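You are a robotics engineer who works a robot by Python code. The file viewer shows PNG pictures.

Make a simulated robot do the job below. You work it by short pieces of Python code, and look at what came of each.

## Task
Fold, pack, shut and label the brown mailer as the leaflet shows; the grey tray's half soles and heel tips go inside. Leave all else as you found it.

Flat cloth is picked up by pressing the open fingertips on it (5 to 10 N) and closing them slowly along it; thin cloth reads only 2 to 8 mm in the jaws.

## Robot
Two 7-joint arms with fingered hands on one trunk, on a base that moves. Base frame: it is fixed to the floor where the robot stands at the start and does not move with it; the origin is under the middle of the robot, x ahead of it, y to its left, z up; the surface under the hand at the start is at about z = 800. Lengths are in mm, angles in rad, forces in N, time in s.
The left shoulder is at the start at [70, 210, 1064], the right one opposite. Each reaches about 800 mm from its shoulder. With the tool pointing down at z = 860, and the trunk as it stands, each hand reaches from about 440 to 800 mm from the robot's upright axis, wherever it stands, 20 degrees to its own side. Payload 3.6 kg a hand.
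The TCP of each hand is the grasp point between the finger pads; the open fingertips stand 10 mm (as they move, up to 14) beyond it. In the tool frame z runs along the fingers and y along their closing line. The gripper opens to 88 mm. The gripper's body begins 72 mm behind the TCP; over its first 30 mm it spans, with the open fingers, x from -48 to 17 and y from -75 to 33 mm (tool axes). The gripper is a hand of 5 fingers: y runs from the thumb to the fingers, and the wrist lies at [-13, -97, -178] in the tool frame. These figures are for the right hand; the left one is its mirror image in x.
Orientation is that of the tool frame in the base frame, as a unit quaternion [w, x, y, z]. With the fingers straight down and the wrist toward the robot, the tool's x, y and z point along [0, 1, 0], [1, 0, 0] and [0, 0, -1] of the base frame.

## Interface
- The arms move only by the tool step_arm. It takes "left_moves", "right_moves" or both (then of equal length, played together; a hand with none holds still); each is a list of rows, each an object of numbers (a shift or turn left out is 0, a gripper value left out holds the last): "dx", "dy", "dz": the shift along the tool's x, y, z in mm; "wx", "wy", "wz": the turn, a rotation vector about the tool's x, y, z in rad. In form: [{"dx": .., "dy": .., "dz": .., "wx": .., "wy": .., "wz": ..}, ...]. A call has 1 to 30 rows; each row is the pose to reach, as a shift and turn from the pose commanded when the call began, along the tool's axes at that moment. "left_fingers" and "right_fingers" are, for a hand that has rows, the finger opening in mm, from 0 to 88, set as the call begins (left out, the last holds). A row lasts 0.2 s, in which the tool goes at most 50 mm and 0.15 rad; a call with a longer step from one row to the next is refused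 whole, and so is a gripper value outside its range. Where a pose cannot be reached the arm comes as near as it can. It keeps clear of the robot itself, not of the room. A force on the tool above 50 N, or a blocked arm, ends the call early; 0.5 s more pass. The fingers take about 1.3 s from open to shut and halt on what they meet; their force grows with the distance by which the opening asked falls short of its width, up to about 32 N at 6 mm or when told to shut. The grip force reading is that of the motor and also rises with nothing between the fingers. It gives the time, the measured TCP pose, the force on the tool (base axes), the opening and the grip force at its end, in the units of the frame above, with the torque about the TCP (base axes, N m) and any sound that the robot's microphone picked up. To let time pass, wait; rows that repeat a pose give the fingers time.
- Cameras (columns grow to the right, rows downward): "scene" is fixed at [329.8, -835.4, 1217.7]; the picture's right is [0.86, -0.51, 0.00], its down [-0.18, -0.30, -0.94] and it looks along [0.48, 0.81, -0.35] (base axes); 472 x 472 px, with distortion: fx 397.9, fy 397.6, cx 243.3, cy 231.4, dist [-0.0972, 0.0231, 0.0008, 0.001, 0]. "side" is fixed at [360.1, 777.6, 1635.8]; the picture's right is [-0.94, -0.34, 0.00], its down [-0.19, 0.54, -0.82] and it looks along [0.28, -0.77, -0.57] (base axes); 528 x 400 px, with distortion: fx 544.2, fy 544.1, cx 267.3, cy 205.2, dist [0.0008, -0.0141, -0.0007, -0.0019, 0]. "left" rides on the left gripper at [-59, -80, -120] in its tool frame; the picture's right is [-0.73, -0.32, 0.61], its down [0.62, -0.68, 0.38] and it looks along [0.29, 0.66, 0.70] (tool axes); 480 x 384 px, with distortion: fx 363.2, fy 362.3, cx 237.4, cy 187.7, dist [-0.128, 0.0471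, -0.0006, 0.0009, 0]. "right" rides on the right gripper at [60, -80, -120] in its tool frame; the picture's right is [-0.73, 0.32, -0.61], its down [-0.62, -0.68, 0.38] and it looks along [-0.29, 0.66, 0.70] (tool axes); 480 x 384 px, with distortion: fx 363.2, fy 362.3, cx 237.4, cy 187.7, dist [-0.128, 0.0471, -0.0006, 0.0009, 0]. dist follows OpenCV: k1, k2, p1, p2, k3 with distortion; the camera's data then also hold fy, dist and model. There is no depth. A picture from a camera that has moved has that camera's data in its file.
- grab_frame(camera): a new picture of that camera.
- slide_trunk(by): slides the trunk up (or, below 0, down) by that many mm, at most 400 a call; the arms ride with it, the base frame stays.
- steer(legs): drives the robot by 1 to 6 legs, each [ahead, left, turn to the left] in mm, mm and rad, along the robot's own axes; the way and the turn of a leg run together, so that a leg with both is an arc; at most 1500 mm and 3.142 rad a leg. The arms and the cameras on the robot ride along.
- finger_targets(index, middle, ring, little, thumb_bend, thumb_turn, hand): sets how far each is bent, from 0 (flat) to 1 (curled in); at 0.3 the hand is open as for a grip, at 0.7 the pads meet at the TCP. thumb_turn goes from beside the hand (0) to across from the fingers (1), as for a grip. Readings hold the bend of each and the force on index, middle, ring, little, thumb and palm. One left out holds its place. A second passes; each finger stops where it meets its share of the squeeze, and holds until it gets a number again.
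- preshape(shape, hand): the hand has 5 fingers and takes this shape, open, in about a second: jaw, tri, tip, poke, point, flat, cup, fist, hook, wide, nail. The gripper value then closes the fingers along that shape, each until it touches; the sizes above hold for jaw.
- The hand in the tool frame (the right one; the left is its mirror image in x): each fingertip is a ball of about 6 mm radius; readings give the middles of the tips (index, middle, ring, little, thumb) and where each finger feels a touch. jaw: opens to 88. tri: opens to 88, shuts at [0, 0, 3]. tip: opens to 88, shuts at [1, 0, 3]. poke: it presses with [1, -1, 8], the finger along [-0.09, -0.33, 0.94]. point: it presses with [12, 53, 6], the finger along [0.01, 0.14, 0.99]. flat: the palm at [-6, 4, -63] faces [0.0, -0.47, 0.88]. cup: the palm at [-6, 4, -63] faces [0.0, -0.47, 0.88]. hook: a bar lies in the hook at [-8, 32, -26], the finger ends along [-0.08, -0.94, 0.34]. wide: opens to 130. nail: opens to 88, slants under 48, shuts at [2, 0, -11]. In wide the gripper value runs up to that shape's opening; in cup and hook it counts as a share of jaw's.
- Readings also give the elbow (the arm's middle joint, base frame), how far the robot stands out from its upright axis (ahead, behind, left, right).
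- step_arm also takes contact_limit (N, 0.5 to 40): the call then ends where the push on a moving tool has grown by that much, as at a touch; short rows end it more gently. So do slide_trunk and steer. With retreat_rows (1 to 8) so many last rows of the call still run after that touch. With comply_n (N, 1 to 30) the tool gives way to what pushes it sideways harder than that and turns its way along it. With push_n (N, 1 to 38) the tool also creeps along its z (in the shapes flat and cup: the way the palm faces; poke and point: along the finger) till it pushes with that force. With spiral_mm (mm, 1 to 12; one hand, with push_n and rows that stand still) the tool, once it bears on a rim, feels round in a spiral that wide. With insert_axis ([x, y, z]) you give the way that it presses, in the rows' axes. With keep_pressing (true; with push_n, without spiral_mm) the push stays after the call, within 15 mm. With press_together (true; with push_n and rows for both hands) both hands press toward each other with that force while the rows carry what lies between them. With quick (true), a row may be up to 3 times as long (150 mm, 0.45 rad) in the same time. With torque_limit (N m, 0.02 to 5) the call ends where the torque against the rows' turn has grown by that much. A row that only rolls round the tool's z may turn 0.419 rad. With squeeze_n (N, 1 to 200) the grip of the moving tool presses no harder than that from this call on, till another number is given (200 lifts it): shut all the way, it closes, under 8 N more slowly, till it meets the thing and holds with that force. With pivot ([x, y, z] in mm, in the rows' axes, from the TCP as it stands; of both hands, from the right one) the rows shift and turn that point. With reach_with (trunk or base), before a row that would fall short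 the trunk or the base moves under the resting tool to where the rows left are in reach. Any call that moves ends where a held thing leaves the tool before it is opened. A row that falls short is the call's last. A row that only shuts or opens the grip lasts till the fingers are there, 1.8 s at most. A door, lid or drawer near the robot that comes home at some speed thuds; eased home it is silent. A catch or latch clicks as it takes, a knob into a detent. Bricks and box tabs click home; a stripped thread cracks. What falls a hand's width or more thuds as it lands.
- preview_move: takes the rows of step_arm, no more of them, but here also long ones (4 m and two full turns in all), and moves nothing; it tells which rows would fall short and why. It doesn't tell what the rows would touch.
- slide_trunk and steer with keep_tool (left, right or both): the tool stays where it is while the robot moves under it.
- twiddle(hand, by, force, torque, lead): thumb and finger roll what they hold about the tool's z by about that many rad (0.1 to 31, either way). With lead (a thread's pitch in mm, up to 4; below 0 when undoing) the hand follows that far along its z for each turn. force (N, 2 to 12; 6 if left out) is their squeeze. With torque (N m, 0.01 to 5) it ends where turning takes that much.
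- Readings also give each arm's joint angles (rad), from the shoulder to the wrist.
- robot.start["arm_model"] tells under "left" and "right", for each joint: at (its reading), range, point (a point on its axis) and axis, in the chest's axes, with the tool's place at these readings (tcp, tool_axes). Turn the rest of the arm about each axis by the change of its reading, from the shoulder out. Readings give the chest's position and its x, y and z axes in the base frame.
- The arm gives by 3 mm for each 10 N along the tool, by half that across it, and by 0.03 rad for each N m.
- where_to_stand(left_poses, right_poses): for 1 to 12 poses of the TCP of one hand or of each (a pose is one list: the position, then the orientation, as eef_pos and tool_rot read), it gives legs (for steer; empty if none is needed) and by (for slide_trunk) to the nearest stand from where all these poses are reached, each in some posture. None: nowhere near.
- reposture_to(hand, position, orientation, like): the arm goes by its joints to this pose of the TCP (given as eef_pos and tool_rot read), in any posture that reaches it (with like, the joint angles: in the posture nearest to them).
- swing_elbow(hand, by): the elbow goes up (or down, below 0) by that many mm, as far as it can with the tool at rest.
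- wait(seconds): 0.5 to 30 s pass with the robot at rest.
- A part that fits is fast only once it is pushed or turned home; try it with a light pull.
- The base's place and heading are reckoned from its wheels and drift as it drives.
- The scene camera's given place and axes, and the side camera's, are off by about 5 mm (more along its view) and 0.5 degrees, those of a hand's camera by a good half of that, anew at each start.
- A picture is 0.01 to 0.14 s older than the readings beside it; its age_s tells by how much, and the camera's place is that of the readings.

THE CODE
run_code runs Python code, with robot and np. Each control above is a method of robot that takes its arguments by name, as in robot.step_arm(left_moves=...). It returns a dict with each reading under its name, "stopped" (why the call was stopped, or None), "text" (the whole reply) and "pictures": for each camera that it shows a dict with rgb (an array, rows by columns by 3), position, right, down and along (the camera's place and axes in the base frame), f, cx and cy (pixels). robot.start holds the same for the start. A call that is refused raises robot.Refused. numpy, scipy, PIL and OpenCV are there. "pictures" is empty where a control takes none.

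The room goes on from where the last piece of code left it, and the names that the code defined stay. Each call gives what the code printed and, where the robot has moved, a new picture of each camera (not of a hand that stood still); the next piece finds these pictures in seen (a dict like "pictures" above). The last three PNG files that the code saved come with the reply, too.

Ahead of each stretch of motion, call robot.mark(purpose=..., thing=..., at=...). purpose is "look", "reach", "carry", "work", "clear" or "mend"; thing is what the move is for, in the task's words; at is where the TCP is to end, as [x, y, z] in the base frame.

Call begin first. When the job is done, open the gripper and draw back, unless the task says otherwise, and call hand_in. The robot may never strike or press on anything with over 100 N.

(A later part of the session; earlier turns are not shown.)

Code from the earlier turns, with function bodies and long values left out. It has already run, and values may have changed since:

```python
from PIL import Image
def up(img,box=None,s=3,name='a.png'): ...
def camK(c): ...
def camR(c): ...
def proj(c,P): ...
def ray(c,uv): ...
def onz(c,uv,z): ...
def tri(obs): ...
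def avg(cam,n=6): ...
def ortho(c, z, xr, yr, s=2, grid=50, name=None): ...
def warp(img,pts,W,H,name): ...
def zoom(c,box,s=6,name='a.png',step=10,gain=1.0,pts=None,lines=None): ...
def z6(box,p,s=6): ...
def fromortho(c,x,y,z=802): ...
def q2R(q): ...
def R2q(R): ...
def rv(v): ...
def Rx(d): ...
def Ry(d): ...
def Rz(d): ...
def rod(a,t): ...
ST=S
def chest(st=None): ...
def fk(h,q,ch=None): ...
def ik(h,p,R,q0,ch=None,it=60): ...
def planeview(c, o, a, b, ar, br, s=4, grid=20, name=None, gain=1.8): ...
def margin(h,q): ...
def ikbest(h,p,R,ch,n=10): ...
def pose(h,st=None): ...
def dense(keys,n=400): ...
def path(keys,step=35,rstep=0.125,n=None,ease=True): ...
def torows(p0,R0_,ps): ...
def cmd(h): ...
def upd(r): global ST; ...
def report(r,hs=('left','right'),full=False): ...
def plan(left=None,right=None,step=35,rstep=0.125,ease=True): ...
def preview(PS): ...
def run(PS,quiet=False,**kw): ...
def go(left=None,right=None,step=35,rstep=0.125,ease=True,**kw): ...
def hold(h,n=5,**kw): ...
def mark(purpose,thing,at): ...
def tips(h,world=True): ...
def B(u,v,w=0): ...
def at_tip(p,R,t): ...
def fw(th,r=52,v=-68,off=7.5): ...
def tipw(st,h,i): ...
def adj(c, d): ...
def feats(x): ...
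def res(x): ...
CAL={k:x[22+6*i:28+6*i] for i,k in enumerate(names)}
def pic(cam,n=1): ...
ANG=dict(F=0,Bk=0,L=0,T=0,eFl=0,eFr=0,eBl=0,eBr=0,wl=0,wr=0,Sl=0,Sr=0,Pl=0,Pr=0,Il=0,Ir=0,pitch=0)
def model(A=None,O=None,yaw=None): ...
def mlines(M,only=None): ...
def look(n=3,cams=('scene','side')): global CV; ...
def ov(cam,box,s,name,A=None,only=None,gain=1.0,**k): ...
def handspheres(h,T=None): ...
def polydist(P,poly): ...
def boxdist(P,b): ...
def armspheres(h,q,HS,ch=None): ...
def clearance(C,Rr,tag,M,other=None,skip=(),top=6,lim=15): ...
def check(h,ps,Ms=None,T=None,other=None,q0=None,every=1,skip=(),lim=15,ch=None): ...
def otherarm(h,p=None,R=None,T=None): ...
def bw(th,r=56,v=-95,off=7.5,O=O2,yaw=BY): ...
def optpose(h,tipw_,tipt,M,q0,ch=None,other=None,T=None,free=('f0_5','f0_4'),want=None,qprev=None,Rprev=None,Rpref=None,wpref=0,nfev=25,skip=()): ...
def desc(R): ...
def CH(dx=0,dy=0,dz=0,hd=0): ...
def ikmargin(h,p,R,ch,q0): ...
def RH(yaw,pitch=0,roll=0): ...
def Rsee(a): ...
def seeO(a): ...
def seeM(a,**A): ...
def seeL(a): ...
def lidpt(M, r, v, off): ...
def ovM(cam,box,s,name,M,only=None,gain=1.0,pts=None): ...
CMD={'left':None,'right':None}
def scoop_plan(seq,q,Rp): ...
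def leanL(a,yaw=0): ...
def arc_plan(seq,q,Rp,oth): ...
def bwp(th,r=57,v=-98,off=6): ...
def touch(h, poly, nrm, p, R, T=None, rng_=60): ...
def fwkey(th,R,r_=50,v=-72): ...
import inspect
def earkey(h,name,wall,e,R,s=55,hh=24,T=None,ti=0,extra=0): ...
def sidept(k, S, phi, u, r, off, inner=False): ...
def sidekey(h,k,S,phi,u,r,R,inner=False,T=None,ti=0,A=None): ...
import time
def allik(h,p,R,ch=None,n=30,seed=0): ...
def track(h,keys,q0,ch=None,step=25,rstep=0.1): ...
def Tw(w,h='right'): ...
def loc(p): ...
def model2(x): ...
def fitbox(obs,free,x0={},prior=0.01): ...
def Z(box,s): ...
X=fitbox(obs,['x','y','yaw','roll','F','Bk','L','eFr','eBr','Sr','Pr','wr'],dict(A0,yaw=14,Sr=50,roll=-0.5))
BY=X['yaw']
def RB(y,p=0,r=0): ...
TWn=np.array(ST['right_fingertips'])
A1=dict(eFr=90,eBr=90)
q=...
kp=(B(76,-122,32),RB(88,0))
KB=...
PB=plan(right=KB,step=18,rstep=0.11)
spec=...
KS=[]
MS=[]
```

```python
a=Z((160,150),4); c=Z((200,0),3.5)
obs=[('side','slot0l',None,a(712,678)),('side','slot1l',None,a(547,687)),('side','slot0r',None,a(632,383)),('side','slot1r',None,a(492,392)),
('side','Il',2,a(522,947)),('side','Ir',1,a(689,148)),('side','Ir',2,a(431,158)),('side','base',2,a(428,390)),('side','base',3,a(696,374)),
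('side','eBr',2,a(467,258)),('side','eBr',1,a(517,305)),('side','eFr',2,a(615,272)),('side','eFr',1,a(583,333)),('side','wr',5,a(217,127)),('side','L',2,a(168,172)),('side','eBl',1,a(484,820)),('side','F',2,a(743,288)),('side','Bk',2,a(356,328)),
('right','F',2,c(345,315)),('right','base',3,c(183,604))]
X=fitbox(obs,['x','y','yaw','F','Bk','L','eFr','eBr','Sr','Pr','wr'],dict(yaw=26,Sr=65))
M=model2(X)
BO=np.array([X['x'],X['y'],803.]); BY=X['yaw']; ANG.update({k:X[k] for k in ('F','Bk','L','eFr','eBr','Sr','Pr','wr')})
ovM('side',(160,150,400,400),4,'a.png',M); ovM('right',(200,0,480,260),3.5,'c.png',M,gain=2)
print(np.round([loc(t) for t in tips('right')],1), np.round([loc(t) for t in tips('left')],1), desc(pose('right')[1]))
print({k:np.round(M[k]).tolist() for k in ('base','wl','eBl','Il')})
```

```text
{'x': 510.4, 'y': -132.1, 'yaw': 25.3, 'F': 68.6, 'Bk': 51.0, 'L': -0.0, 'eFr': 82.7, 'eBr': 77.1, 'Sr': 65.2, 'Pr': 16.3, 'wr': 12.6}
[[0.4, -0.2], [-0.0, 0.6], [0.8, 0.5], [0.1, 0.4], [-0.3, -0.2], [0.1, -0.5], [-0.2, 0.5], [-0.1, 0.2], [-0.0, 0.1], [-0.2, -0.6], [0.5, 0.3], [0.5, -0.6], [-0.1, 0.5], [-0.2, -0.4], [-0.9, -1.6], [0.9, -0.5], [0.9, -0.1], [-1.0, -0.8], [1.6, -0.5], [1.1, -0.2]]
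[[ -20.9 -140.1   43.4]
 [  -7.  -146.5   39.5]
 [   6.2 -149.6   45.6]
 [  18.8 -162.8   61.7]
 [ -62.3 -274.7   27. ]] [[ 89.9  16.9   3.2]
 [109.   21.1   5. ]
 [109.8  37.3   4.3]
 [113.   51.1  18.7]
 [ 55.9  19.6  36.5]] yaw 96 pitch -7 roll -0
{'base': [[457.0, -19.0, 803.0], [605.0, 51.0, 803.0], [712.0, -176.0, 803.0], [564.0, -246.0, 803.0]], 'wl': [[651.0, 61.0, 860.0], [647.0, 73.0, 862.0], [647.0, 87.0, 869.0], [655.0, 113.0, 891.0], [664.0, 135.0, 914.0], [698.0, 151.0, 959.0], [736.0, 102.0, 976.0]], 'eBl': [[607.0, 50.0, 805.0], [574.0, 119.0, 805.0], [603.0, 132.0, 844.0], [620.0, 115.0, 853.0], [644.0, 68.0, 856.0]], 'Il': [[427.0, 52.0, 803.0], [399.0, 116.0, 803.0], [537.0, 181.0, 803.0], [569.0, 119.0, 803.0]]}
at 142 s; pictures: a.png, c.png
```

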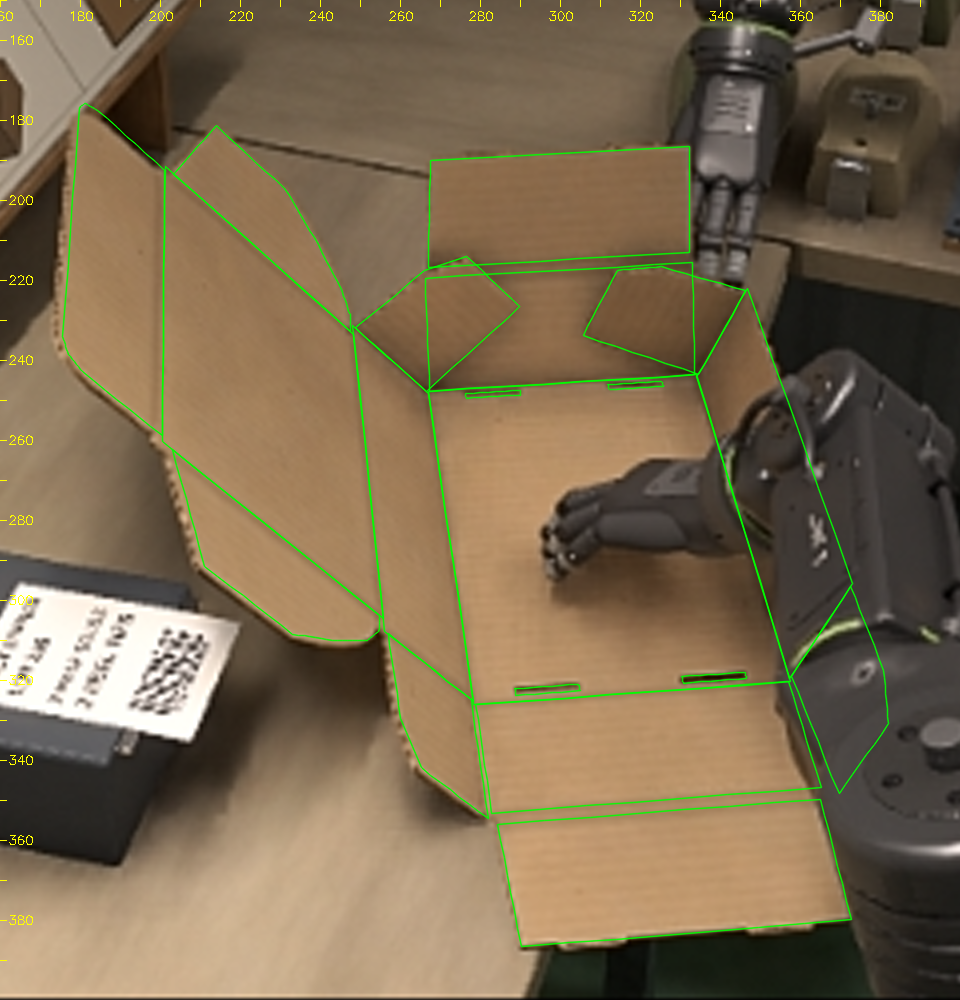

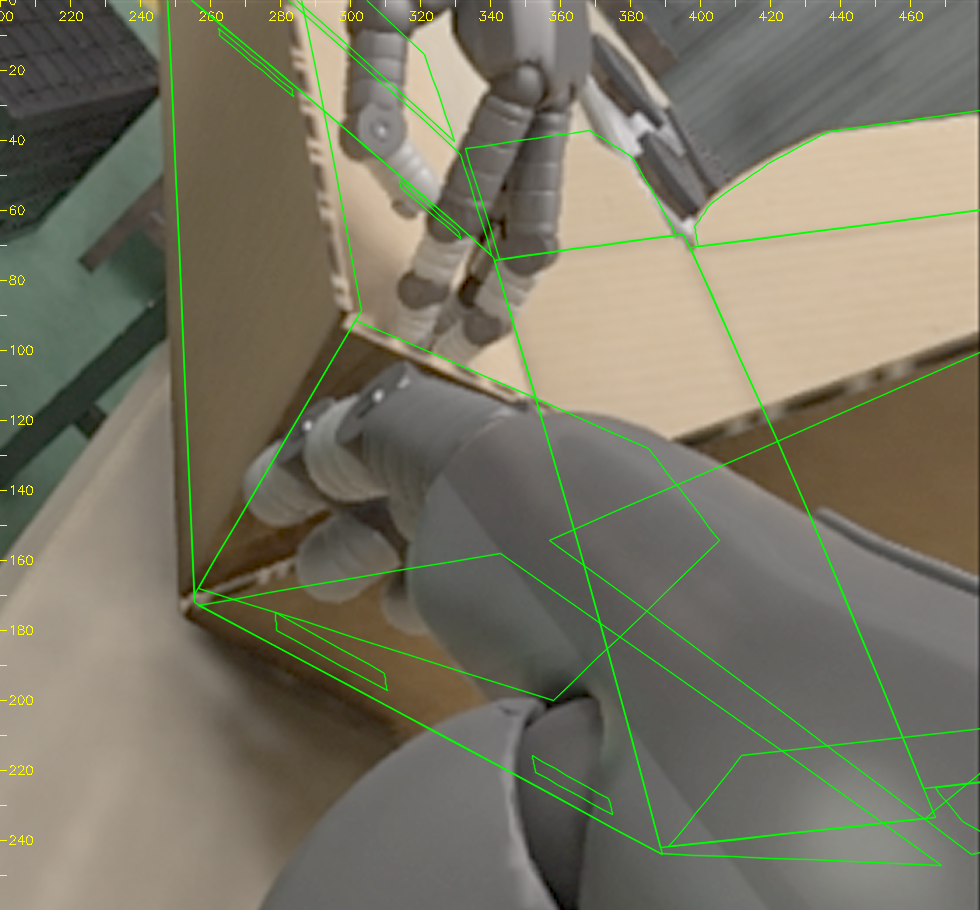

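```python
print(ST['right_bend'],ST['left_bend'],ST['robot x, y, heading'])
cp,cR=chest(); qR=np.array(ST['right_joint angles']); qL=np.array(ST['left_joint angles'])
A1=dict(eFr=90,eBr=90,Pr=0)
def mkKS(y0):
    spec=[(74,0,54,52,RB(y0,-20),0,dict(Pr=0),55),(88,0,58,57,RB(y0,-30),0,A1,55),(90,6,62,16,RB(y0,-39),1,A1,55),(90,32,68,31,RB(y0+2,-43),1,A1,55)]
    return [sidekey('right','r',S_,phi,u,r_,R,inn,Tw(w),0,A)[0] for S_,phi,u,r_,R,inn,A,w in spec]+[(B(72,-110,60),RB(y0+6,-25)),(B(76,-122,32),RB(88,0))]
KS=[pose('right')]+mkKS(74)
lidL=at_tip(lidpt(model(dict(Bk=51)),150,150,8),RB(-65,0),Tw(88,'left')[0]); lidL2=at_tip(lidpt(model(dict(Bk=90,L=12)),150,135,8),RB(-65,0),Tw(88,'left')[0])
t0=time.time()
for d in ([0,0,0],[70,0,0],[130,0,0],[130,0,70],[180,0,70]):
    ch=(cp+d,cR); q=ikmargin('right',*KS[0],ch,qR)[0]
    o=track('right',KS,q,ch,step=40,rstep=0.2)
    print(d,[round(float(w),2) for _,w in o],'j6',[round(float(q[5]),1) for q,_ in o],'elbow',np.round(fk('right',o[1][0],ch)[2][3]),'left',[round(float(ikmargin('left',*k,ch,qL)[1]),2) for k in (pose('left'),lidL,lidL2)])
print(time.time()-t0)
```

```text
[0.13, 0.17, 0.12, 0.0, 0.0, 1.0] [0.25, 0.19, 0.27, 0.3, 1.0, 0.3] [30.0, -99.2, 0.001]
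[0, 0, 0] [-12.47, -21.21, -31.05, -32.2, -21.76, -8.02] j6 [1.4, 1.4, 1.4, 1.4, 1.4, 1.4] elbow [ 377. -428. 1070.] left [0.45, 0.59, 0.51]
[70, 0, 0] [0.24, 0.17, 0.08, 0.07, 0.17, 0.3] j6 [1.2, 1.2, 1.3, 1.3, 1.1, 1.1] elbow [ 416. -487. 1084.] left [0.25, 0.61, 0.34]
[130, 0, 0] [0.39, 0.34, 0.25, 0.25, 0.35, 0.4] j6 [1.0, 1.1, 1.2, 1.2, 1.0, 0.9] elbow [ 432. -536. 1083.] left [0.14, 0.53, 0.11]
[130, 0, 70] [0.4, 0.32, 0.22, 0.21, 0.33, 0.41] j6 [1.0, 1.1, 1.2, 1.2, 1.0, 0.9] elbow [ 444. -515. 1117.] left [0.18, 0.58, 0.13]
[180, 0, 70] [0.5, 0.43, 0.33, 0.33, 0.44, 0.4] j6 [0.9, 1.0, 1.1, 1.1, 0.9, 0.8] elbow [ 456. -547. 1113.] left [0.04, 0.39, -9.99]
2.2906856536865234
at 142 s; pictures: none, as the robot has not moved
```

```python
c=CV['right']
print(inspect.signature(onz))
for z in (50,200,350): print(z,np.round(onz(c,[19,295],z)))
for z in (0,300): print('crate',z,np.round(onz(c,[163,83],z)),np.round(onz(c,[245,40],z)),'leg',np.round(onz(c,[200,138],z)))
zoom(c,(0,0,300,384),2.5,'a.png',gain=2.2)
zoom(CV['scene'],(0,220,240,472),4,'b.png',gain=2.2)
```

```text
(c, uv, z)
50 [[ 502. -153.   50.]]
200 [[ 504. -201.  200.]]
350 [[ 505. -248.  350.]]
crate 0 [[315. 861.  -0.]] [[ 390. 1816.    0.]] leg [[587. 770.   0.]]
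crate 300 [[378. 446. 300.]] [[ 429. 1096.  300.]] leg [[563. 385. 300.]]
at 142 s; pictures: a.png, b.png
```

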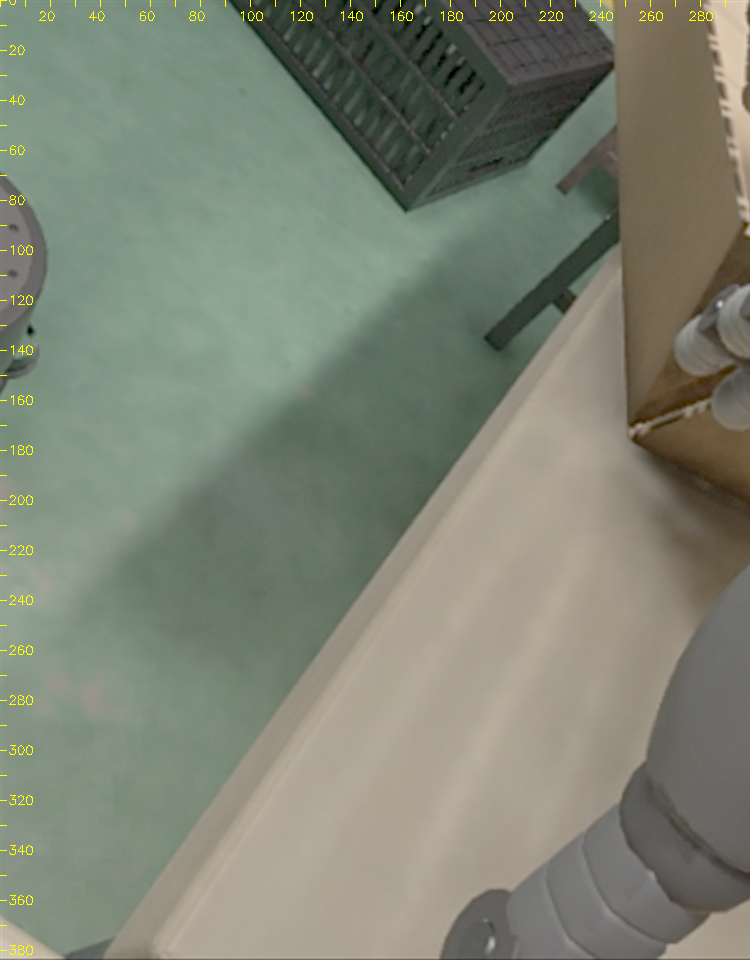

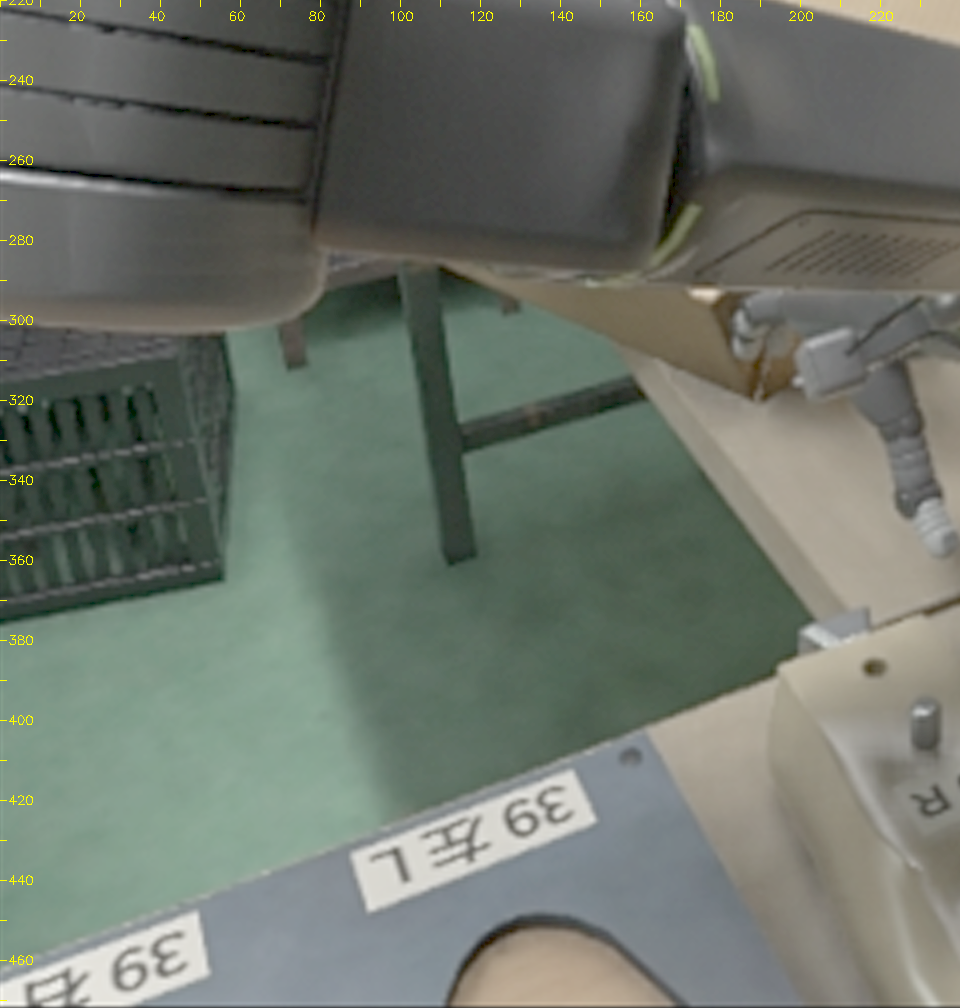

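```python
mark('mend','brown mailer right side wall',pose('right')[0])
r=upd(robot.finger_targets(hand='right',index=0.26,middle=0.26,ring=0.05)); report(r,['right'])
print(ST['right_bend'],np.round([loc(t) for t in tips('right')],1),ST['left_ft_force'])
look(2,('side','right'))
ov('side',(230,150,420,330),5,'a.png',dict(Sr=72,Pr=0))
ov('right',(200,0,480,260),3.5,'c.png',dict(Sr=72,Pr=0),gain=2)
```

```text
t 143.8 stopped None [] {'left_mean force': [5.11, 3.75, 18.39], 'left_still pressing with': 18, 'left_touch': [[-3.9, 53.6, 4.3], [10.2, 67.5, 4.0], [26.3, 56.6, 4.7], None, None], 'right_mean force': [-0.35, -3.08, -0.3], 'right_touch': [None, None, [-17.5, 83.2, -17.8], None, None]}
  right [567.2, -331.9, 825.3] F [0.8, -1.8, -0.1] w 111.1 ff [0.1, 0.0, 2.0, 0.0, 0.0, 0.0]  err [1.4 1.3 0.9] 0.4deg q [1.57, 0.82, -2.03, 1.22, -0.56, 1.07, 1.46]
[0.27, 0.21, 0.05, 0.0, 0.0, 1.0] [[ -20.6 -152.3   28.5]
 [  -3.2 -150.4   31.5]
 [  12.  -142.5   51.9]
 [  23.9 -161.5   61.2]
 [ -59.5 -272.    27.5]] [3.9, 3.6, 19.2]
at 144 s; pictures: scene, right, side, a.png, c.png
```

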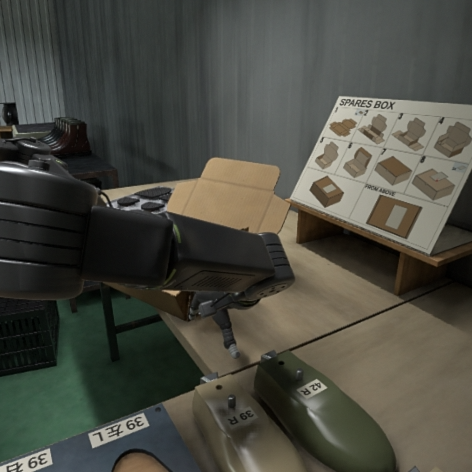

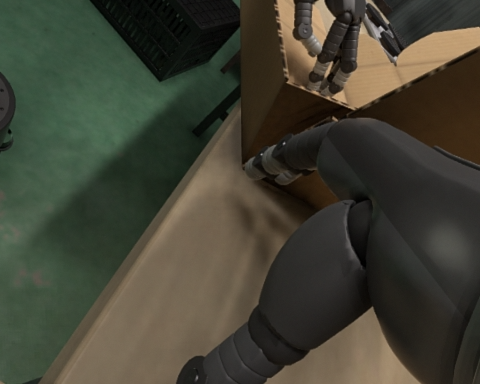

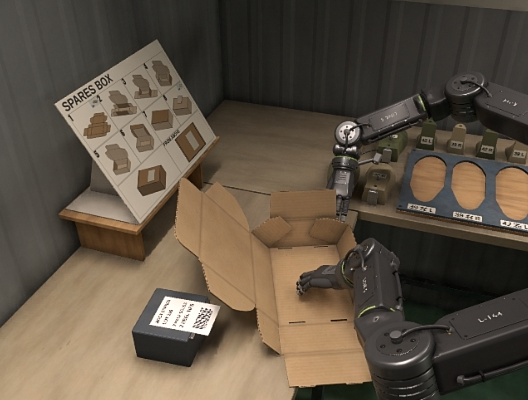

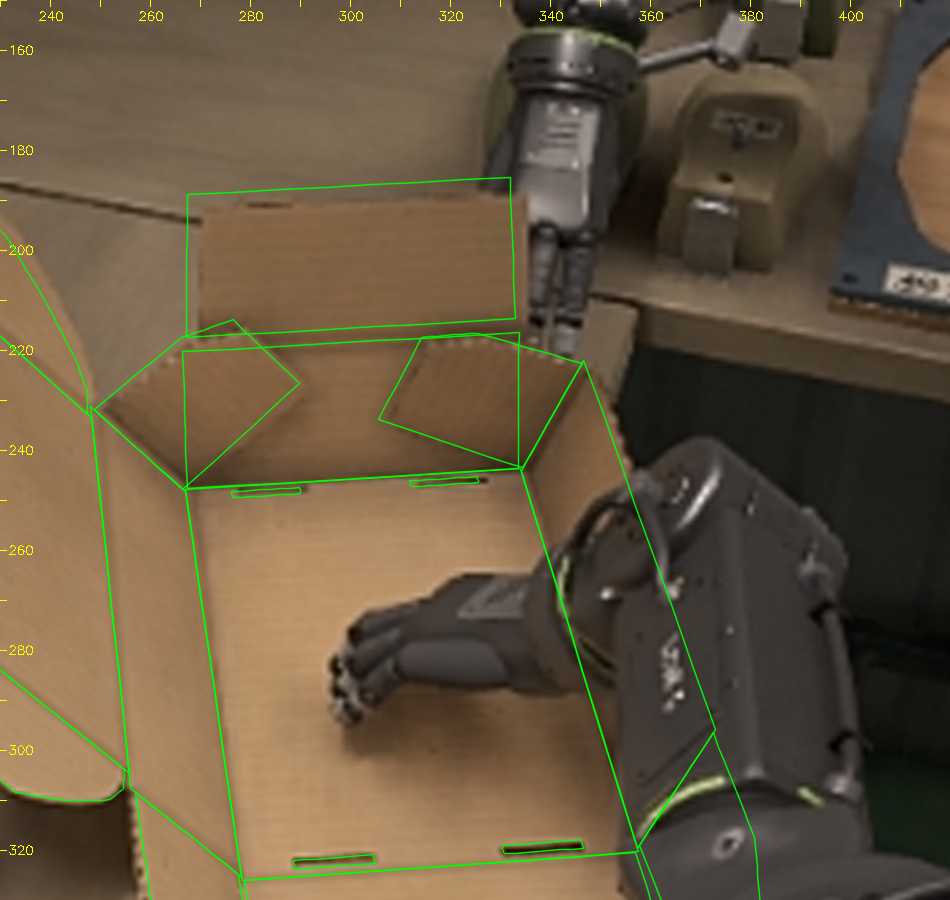

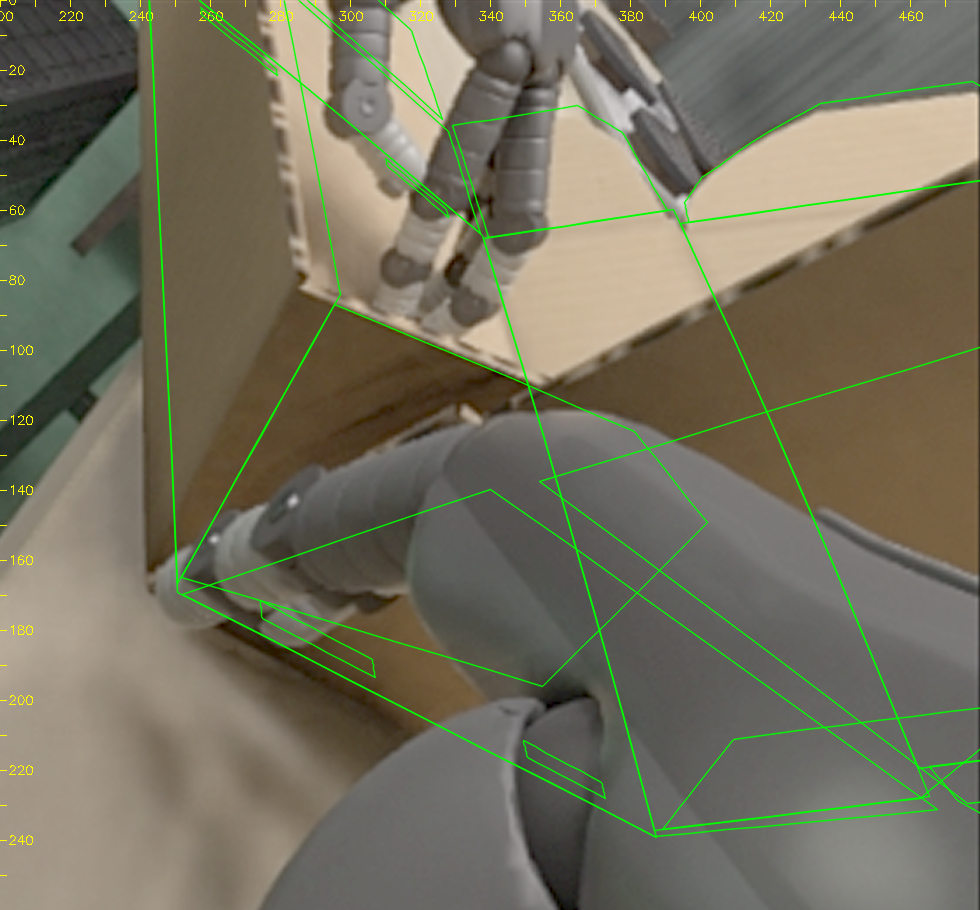

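```python
BY=24.7; BO=BO+[-1.3,0.3,0]; ANG.update(Sr=79,Pr=0,eFr=87,eBr=84,F=67)
CMD['right']=None
p,R=pose('right'); U=Rz(BY)@np.array([1.,0,0])
k=(p+50*U+[0,0,2],R)
PS=plan(right=[k],step=16); preview(PS)
mark('work','brown mailer right side wall',k[0])
r=run(PS)
print(np.round([loc(t) for t in tips('right')],1),ST['left_ft_force'])
if not r['stopped'] and np.linalg.norm(r['right_ft_force'])<6:
    r=upd(robot.steer(legs=[[105,0,0]],keep_tool='both')); report(r); print(ST['robot x, y, heading'],ST['chest position'])
look(2,('side','right','scene'))
ov('side',(230,150,420,330),5,'a.png')
ov('right',(0,0,480,384),2,'c.png',gain=1.6)
```

```text
5 rows; every row is in reach
right fingertips at the last pose, as now bent (base frame): [[600.0, -259.0, 832.0], [614.0, -249.0, 836.0], [625.0, -236.0, 855.0], [644.0, -248.0, 865.0], [617.0, -384.0, 832.0]]
t 145.5 stopped None [] {'left_still pressing with': 18, 'left_touch': [[-3.5, 53.5, 3.6], [10.1, 68.2, 4.0], [26.9, 55.3, 3.9], None, None], 'right_touch': [None, None, [-29.9, 79.7, -9.3], None, None], "right joints allow a turn about the tool's z of": [1.047, -0.175]}
  right [611.3, -311.2, 826.0] F [1.1, -0.6, -0.4] w 111.1 ff [0.0, 0.0, 1.3, 0.0, 0.0, 0.0]  err [-1.3 -0.2 -1.3] 0.2deg q [1.51, 0.63, -1.98, 0.94, -0.52, 1.18, 1.43]
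[[  30.7 -152.9   29.3]
 [  46.  -152.9   28.7]
 [  72.4 -149.7   43.6]
 [  77.2 -161.9   61. ]
 [  -6.7 -273.1   28. ]] [4.1, 2.9, 19.1]
t 148.4 stopped None [] {'left_still pressing with': 18, 'left_touch': [[-4.8, 53.3, 4.3], [10.7, 67.6, 5.8], [26.2, 55.4, 3.9], None, None], 'right_touch': [None, None, [-28.1, 78.3, -16.2], None, None]}
  left [535.5, -55.4, 804.1] F [4.7, 1.5, 17.6] w 31.7 ff [7.0, 9.4, 2.1, 0.0, 0.0, 0.1]  q [1.18, 0.7, -1.74, 2.31, 0.38, -1.32, 1.41]
  right [612.7, -311.2, 825.2] F [1.2, -1.8, 0.1] w 111.1 ff [0.1, 0.0, 1.8, 0.0, 0.0, 0.0]  err [ 0.1 -0.2 -2.1] 0.0deg q [1.64, 0.97, -2.07, 1.59, -0.68, 0.9, 1.6]
[139.0, -97.8, 0.001] [137.9, -99.0, 1120.1]
at 148 s; pictures: scene, right, side, a.png, c.png
```

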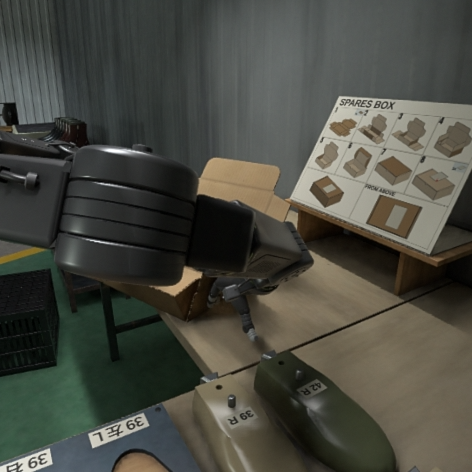

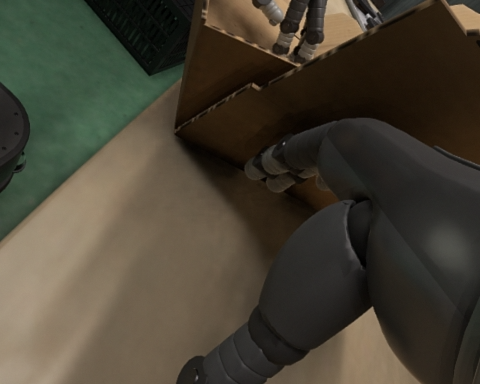

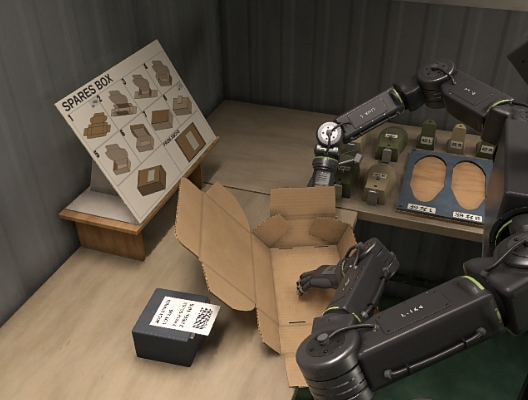

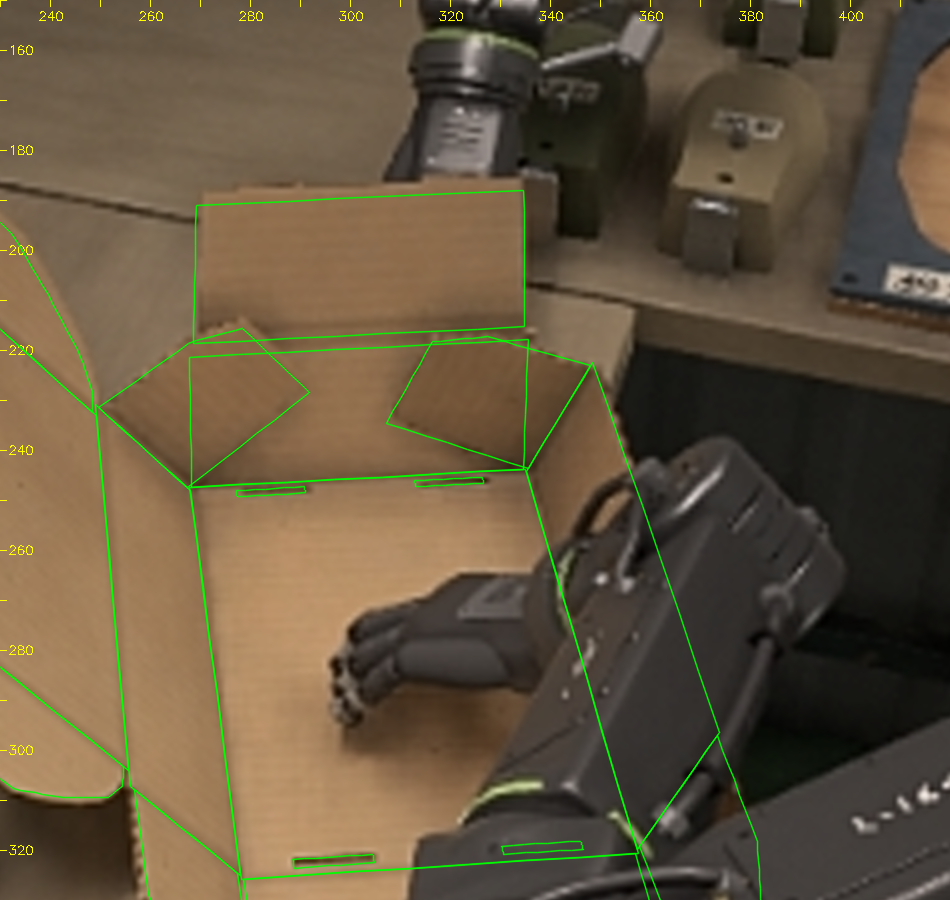

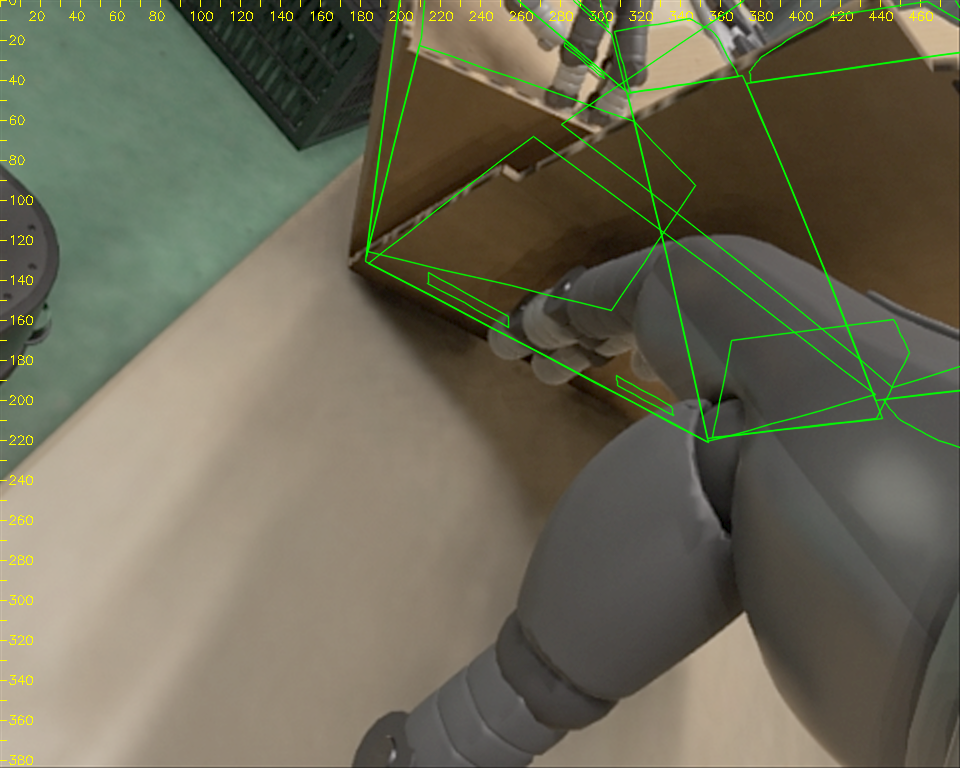

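```python
print(CAL)
print(np.round(tips('left'),1),ST['right_bend'],ST['right_fingertips'])
zoom(CV['side'],(280,255,350,305),12,'a.png',pts=tips('left'),gain=1.5)
zoom(CV['right'],(150,0,480,200),3,'c.png',gain=2.2,pts=tips('left'))
zoom(CV['side'],(230,170,370,340),6,'b.png')
```

```text
{'scene': array([-1. ,  0.9,  7.2, -0. , -0. , -0. ]), 'side': array([-3.3, -0.7,  1.8, -0. , -0. ,  0. ]), 'left': array([-2.6, -0.4,  1.1,  0. , -0. ,  0. ]), 'right': array([-0.3, -1.7, -1.8, -0. , -0. ,  0. ])}
[[583.6 -78.3 806.1]
 [599.2 -67.1 806.8]
 [592.6 -52.5 806.8]
 [591.8 -38.  821.8]
 [553.9 -90.6 839.5]] [0.27, 0.24, 0.1, 0.0, 0.0, 1.0] [[5.9, 54.3, -0.3], [-8.5, 59.4, 0.8], [-30.8, 72.6, -12.5], [-40.0, 65.0, -31.9], [0.2, -70.8, -12.9]]
at 148 s; pictures: a.png, c.png, b.png
```

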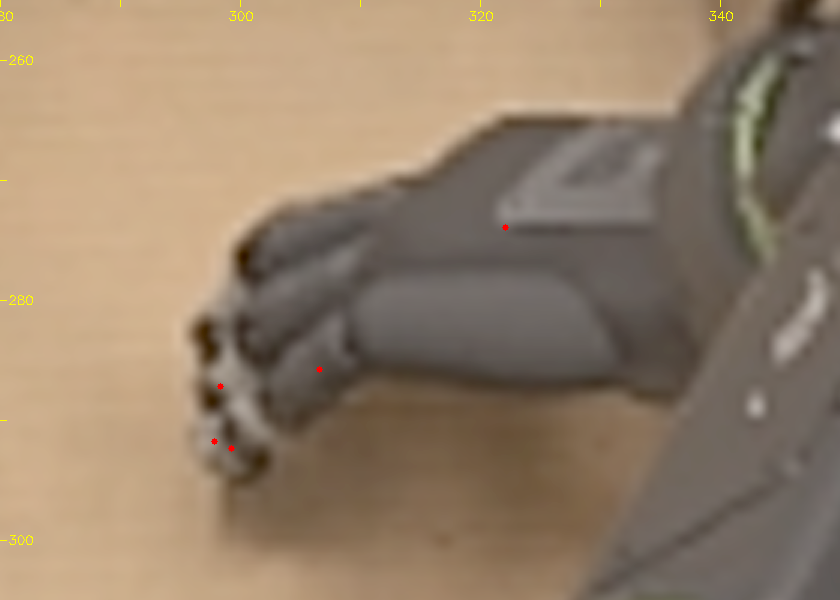

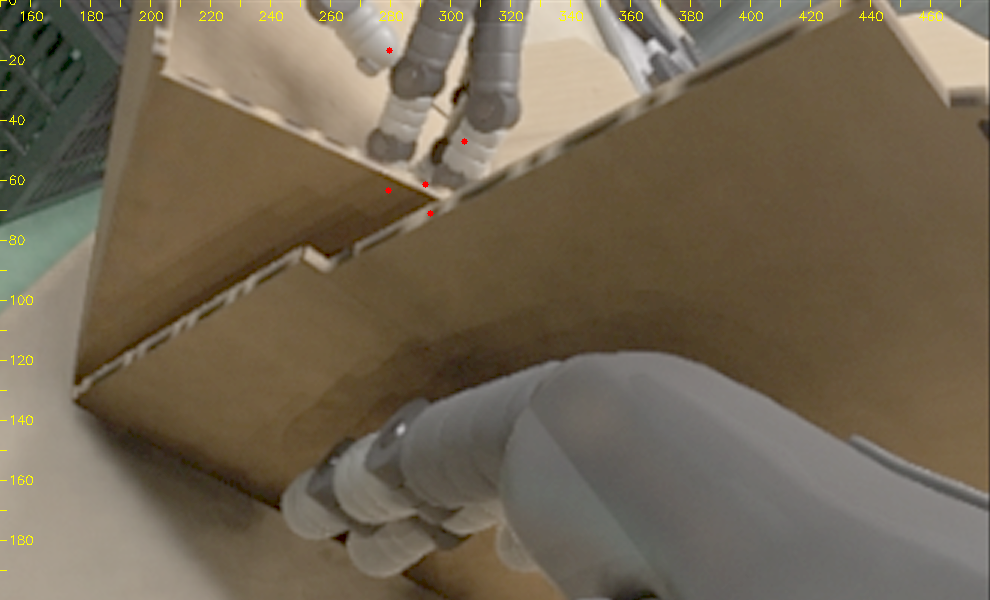

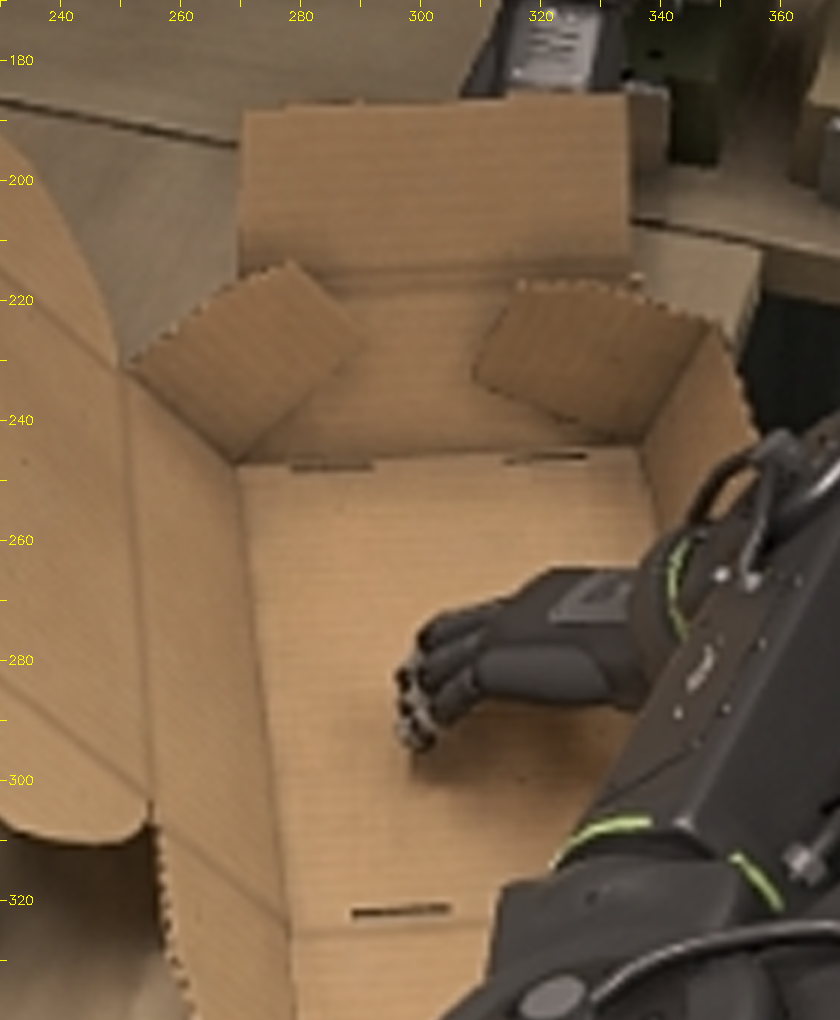

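```python
a=Z((230,170),6); c=Z((150,0),3)
obs=[('side','slot1l',None,a(401,911)),('side','slot0r',None,a(546,458)),('side','slot1r',None,a(333,467)),
('side','Ir',1,a(628,96)),('side','Ir',2,a(243,112)),('side','base',2,a(235,465)),('side','base',3,a(636,446)),
('side','eBr',2,a(291,260)),('side','eBr',1,a(367,340)),('side','eFr',2,a(519,283)),('side','eFr',1,a(472,378)),('side','F',2,a(712,318)),('side','Bk',2,a(125,368)),
('right','F',2,c(160,70)),('right','base',3,c(80,392)),('right','Sr',1,c(306,251))]
X=fitbox(obs,['x','y','yaw','F','Bk','eFr','eBr','Sr','Pr'])
def setbox(X):
    global BO,BY
    BO=np.array([X['x'],X['y'],803.]); BY=X['yaw']; ANG.update({k:float(X[k]) for k in ANG})
setbox(X); ANG['Pr']=0
CMD['right']=None
A1=dict(eFr=90,eBr=90); y0=76
spec=[(76,0,56,52,RB(y0-2,-22),0,{},55),(88,0,60,57,RB(y0,-31),0,A1,55),(90,6,62,15,RB(y0,-40),1,A1,55),(90,20,65,23,RB(y0+1,-44),1,A1,55),(90,31,67,30,RB(y0+2,-44),1,A1,55)]
KS=[];MS=[]; q=np.array(ST['right_joint angles'])
for S_,phi,u,r_,R,inn,A,w in spec:
    T=Tw(w); k,tg,M=sidekey('right','r',S_,phi,u,r_,R,inn,T,0,A); KS.append(k); MS.append(M)
    print(S_,phi,tg,'tips',np.round([loc(k[0]+R@t) for t in T[[0,2,4]]]).tolist(),end=' ')
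    q=check('right',[k],M,T,otherarm('left'),lim=25,q0=q,skip=('base','Sr','Ir'))
P1=path([cmd('right'),KS[0]],35,0.125,6,False)
preview({'right':P1+path(KS,16,0.1)})
```

```text
{'x': 507.0, 'y': -132.9, 'yaw': 24.3, 'F': 67.7, 'Bk': 50.1, 'eFr': 82.8, 'eBr': 77.8, 'Sr': 69.4, 'Pr': 7.2}
[[0.5, -0.1], [0.0, -0.2], [-0.1, 0.1], [0.3, -0.1], [-0.4, 0.0], [0.0, -0.5], [0.3, -0.7], [0.0, 0.1], [0.8, -0.5], [0.7, -0.2], [-0.5, 0.2], [0.9, -0.8], [-0.8, -0.7], [1.1, -3.0], [0.4, -0.9], [1.6, 0.2]]
76 0 f1_4 tips [[56.0, -149.0, 48.0], [83.0, -157.0, 51.0], [44.0, -210.0, 24.0]] 0 [ 629. -277.  844.] ik 0/0 m0.34 j6 [(9.4, 'eFr', 'f0_5'), (20.8, 'table', 'f4_5'), (23.6, 'eBr', 'f2_5')]
88 0 f0_5 tips [[60.0, -135.0, 57.0], [87.0, -143.0, 59.0], [51.0, -192.0, 23.0]] 0 [ 628. -261.  848.] ik 0/0 m0.24 j6 [(4.6, 'eFr', 'f0_5'), (20.4, 'table', 'f4_5'), (21.8, 'eBr', 'f2_5')]
90 6 f0_5 tips [[62.0, -129.0, 93.0], [89.0, -137.0, 95.0], [54.0, -180.0, 51.0]] 0 [ 627. -252.  879.] ik 0/0 m0.17 j6 [(12.7, 'eFr', 'f0_5')]
90 20 f0_5 tips [[65.0, -114.0, 99.0], [92.0, -122.0, 101.0], [59.0, -162.0, 53.0]] 0 [ 623. -236.  883.] ik 0/0 m0.15 j6 [(20.1, 'eFr', 'f0_5')]
90 31 f0_5 tips [[67.0, -99.0, 96.0], [94.0, -106.0, 99.0], [62.0, -147.0, 51.0]] 0 [ 620. -221.  880.] ik 0/0 m0.18 j6 [(16.9, 'eFr', 'f4_5')]
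13 rows; every row is in reach
right fingertips at the last pose, as now bent (base frame): [[605.0, -185.0, 919.0], [619.0, -178.0, 921.0], [640.0, -172.0, 940.0], [653.0, -190.0, 949.0], [632.0, -281.0, 841.0]]
at 148 s; pictures: scene, side
```

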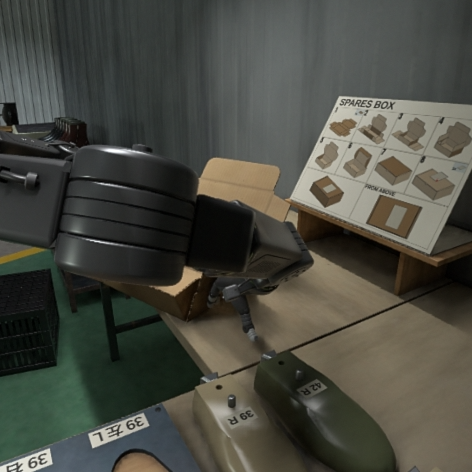

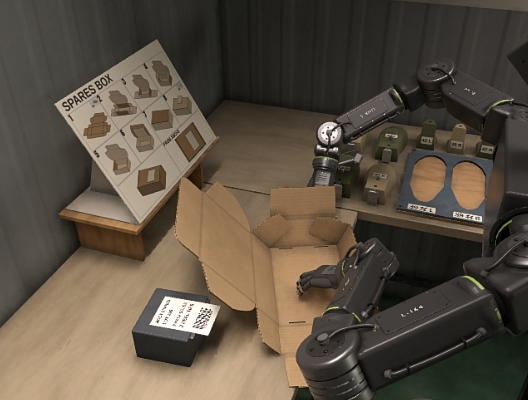

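```python
mark('work','brown mailer right side wall',KS[0][0])
r=run({'right':P1+[P1[-1]]},right_fingers=55)
T55=np.array(ST['right_fingertips']); print(T55.tolist(),ST['right_bend'],ST['right_shape']); print(np.round([loc(t) for t in tips('right')],1))
look(2,('side','right'))
ov('side',(230,150,420,330),5,'a.png',dict(Sr=76))
```

```text
t 150.4 stopped None [] {'left_still pressing with': 18, 'left_touch': [[-4.0, 52.0, 3.6], [10.0, 68.5, 5.2], [25.8, 55.5, 4.1], None, None], 'right_touch': [None, [-7.5, 55.0, -29.8], None, None, None], "right joints allow a turn about the tool's z of": [1.047, -0.524]}
  right [629.0, -277.1, 843.6] F [-0.2, -1.2, -0.4] w 53.6 ff [0.0, 1.1, 0.1, 0.1, 0.0, 0.0]  err [ 0. -0. -0.] 0.3deg q [1.47, 0.9, -1.9, 1.4, -0.41, 1.07, 1.37]
[[5.1, 33.8, 2.8], [-8.9, 32.6, 2.6], [-23.5, 33.9, -0.6], [-35.8, 35.5, -10.1], [-0.7, -33.9, 2.6]] [0.45, 0.46, 0.45, 0.45, 0.46, 1.0] wide
[[  55.9 -149.1   50.7]
 [  69.  -154.1   50.4]
 [  83.1 -158.1   53.8]
 [  94.4 -163.5   63.2]
 [  44.1 -211.1   25.4]]
at 150 s; pictures: scene, right, side, a.png
```

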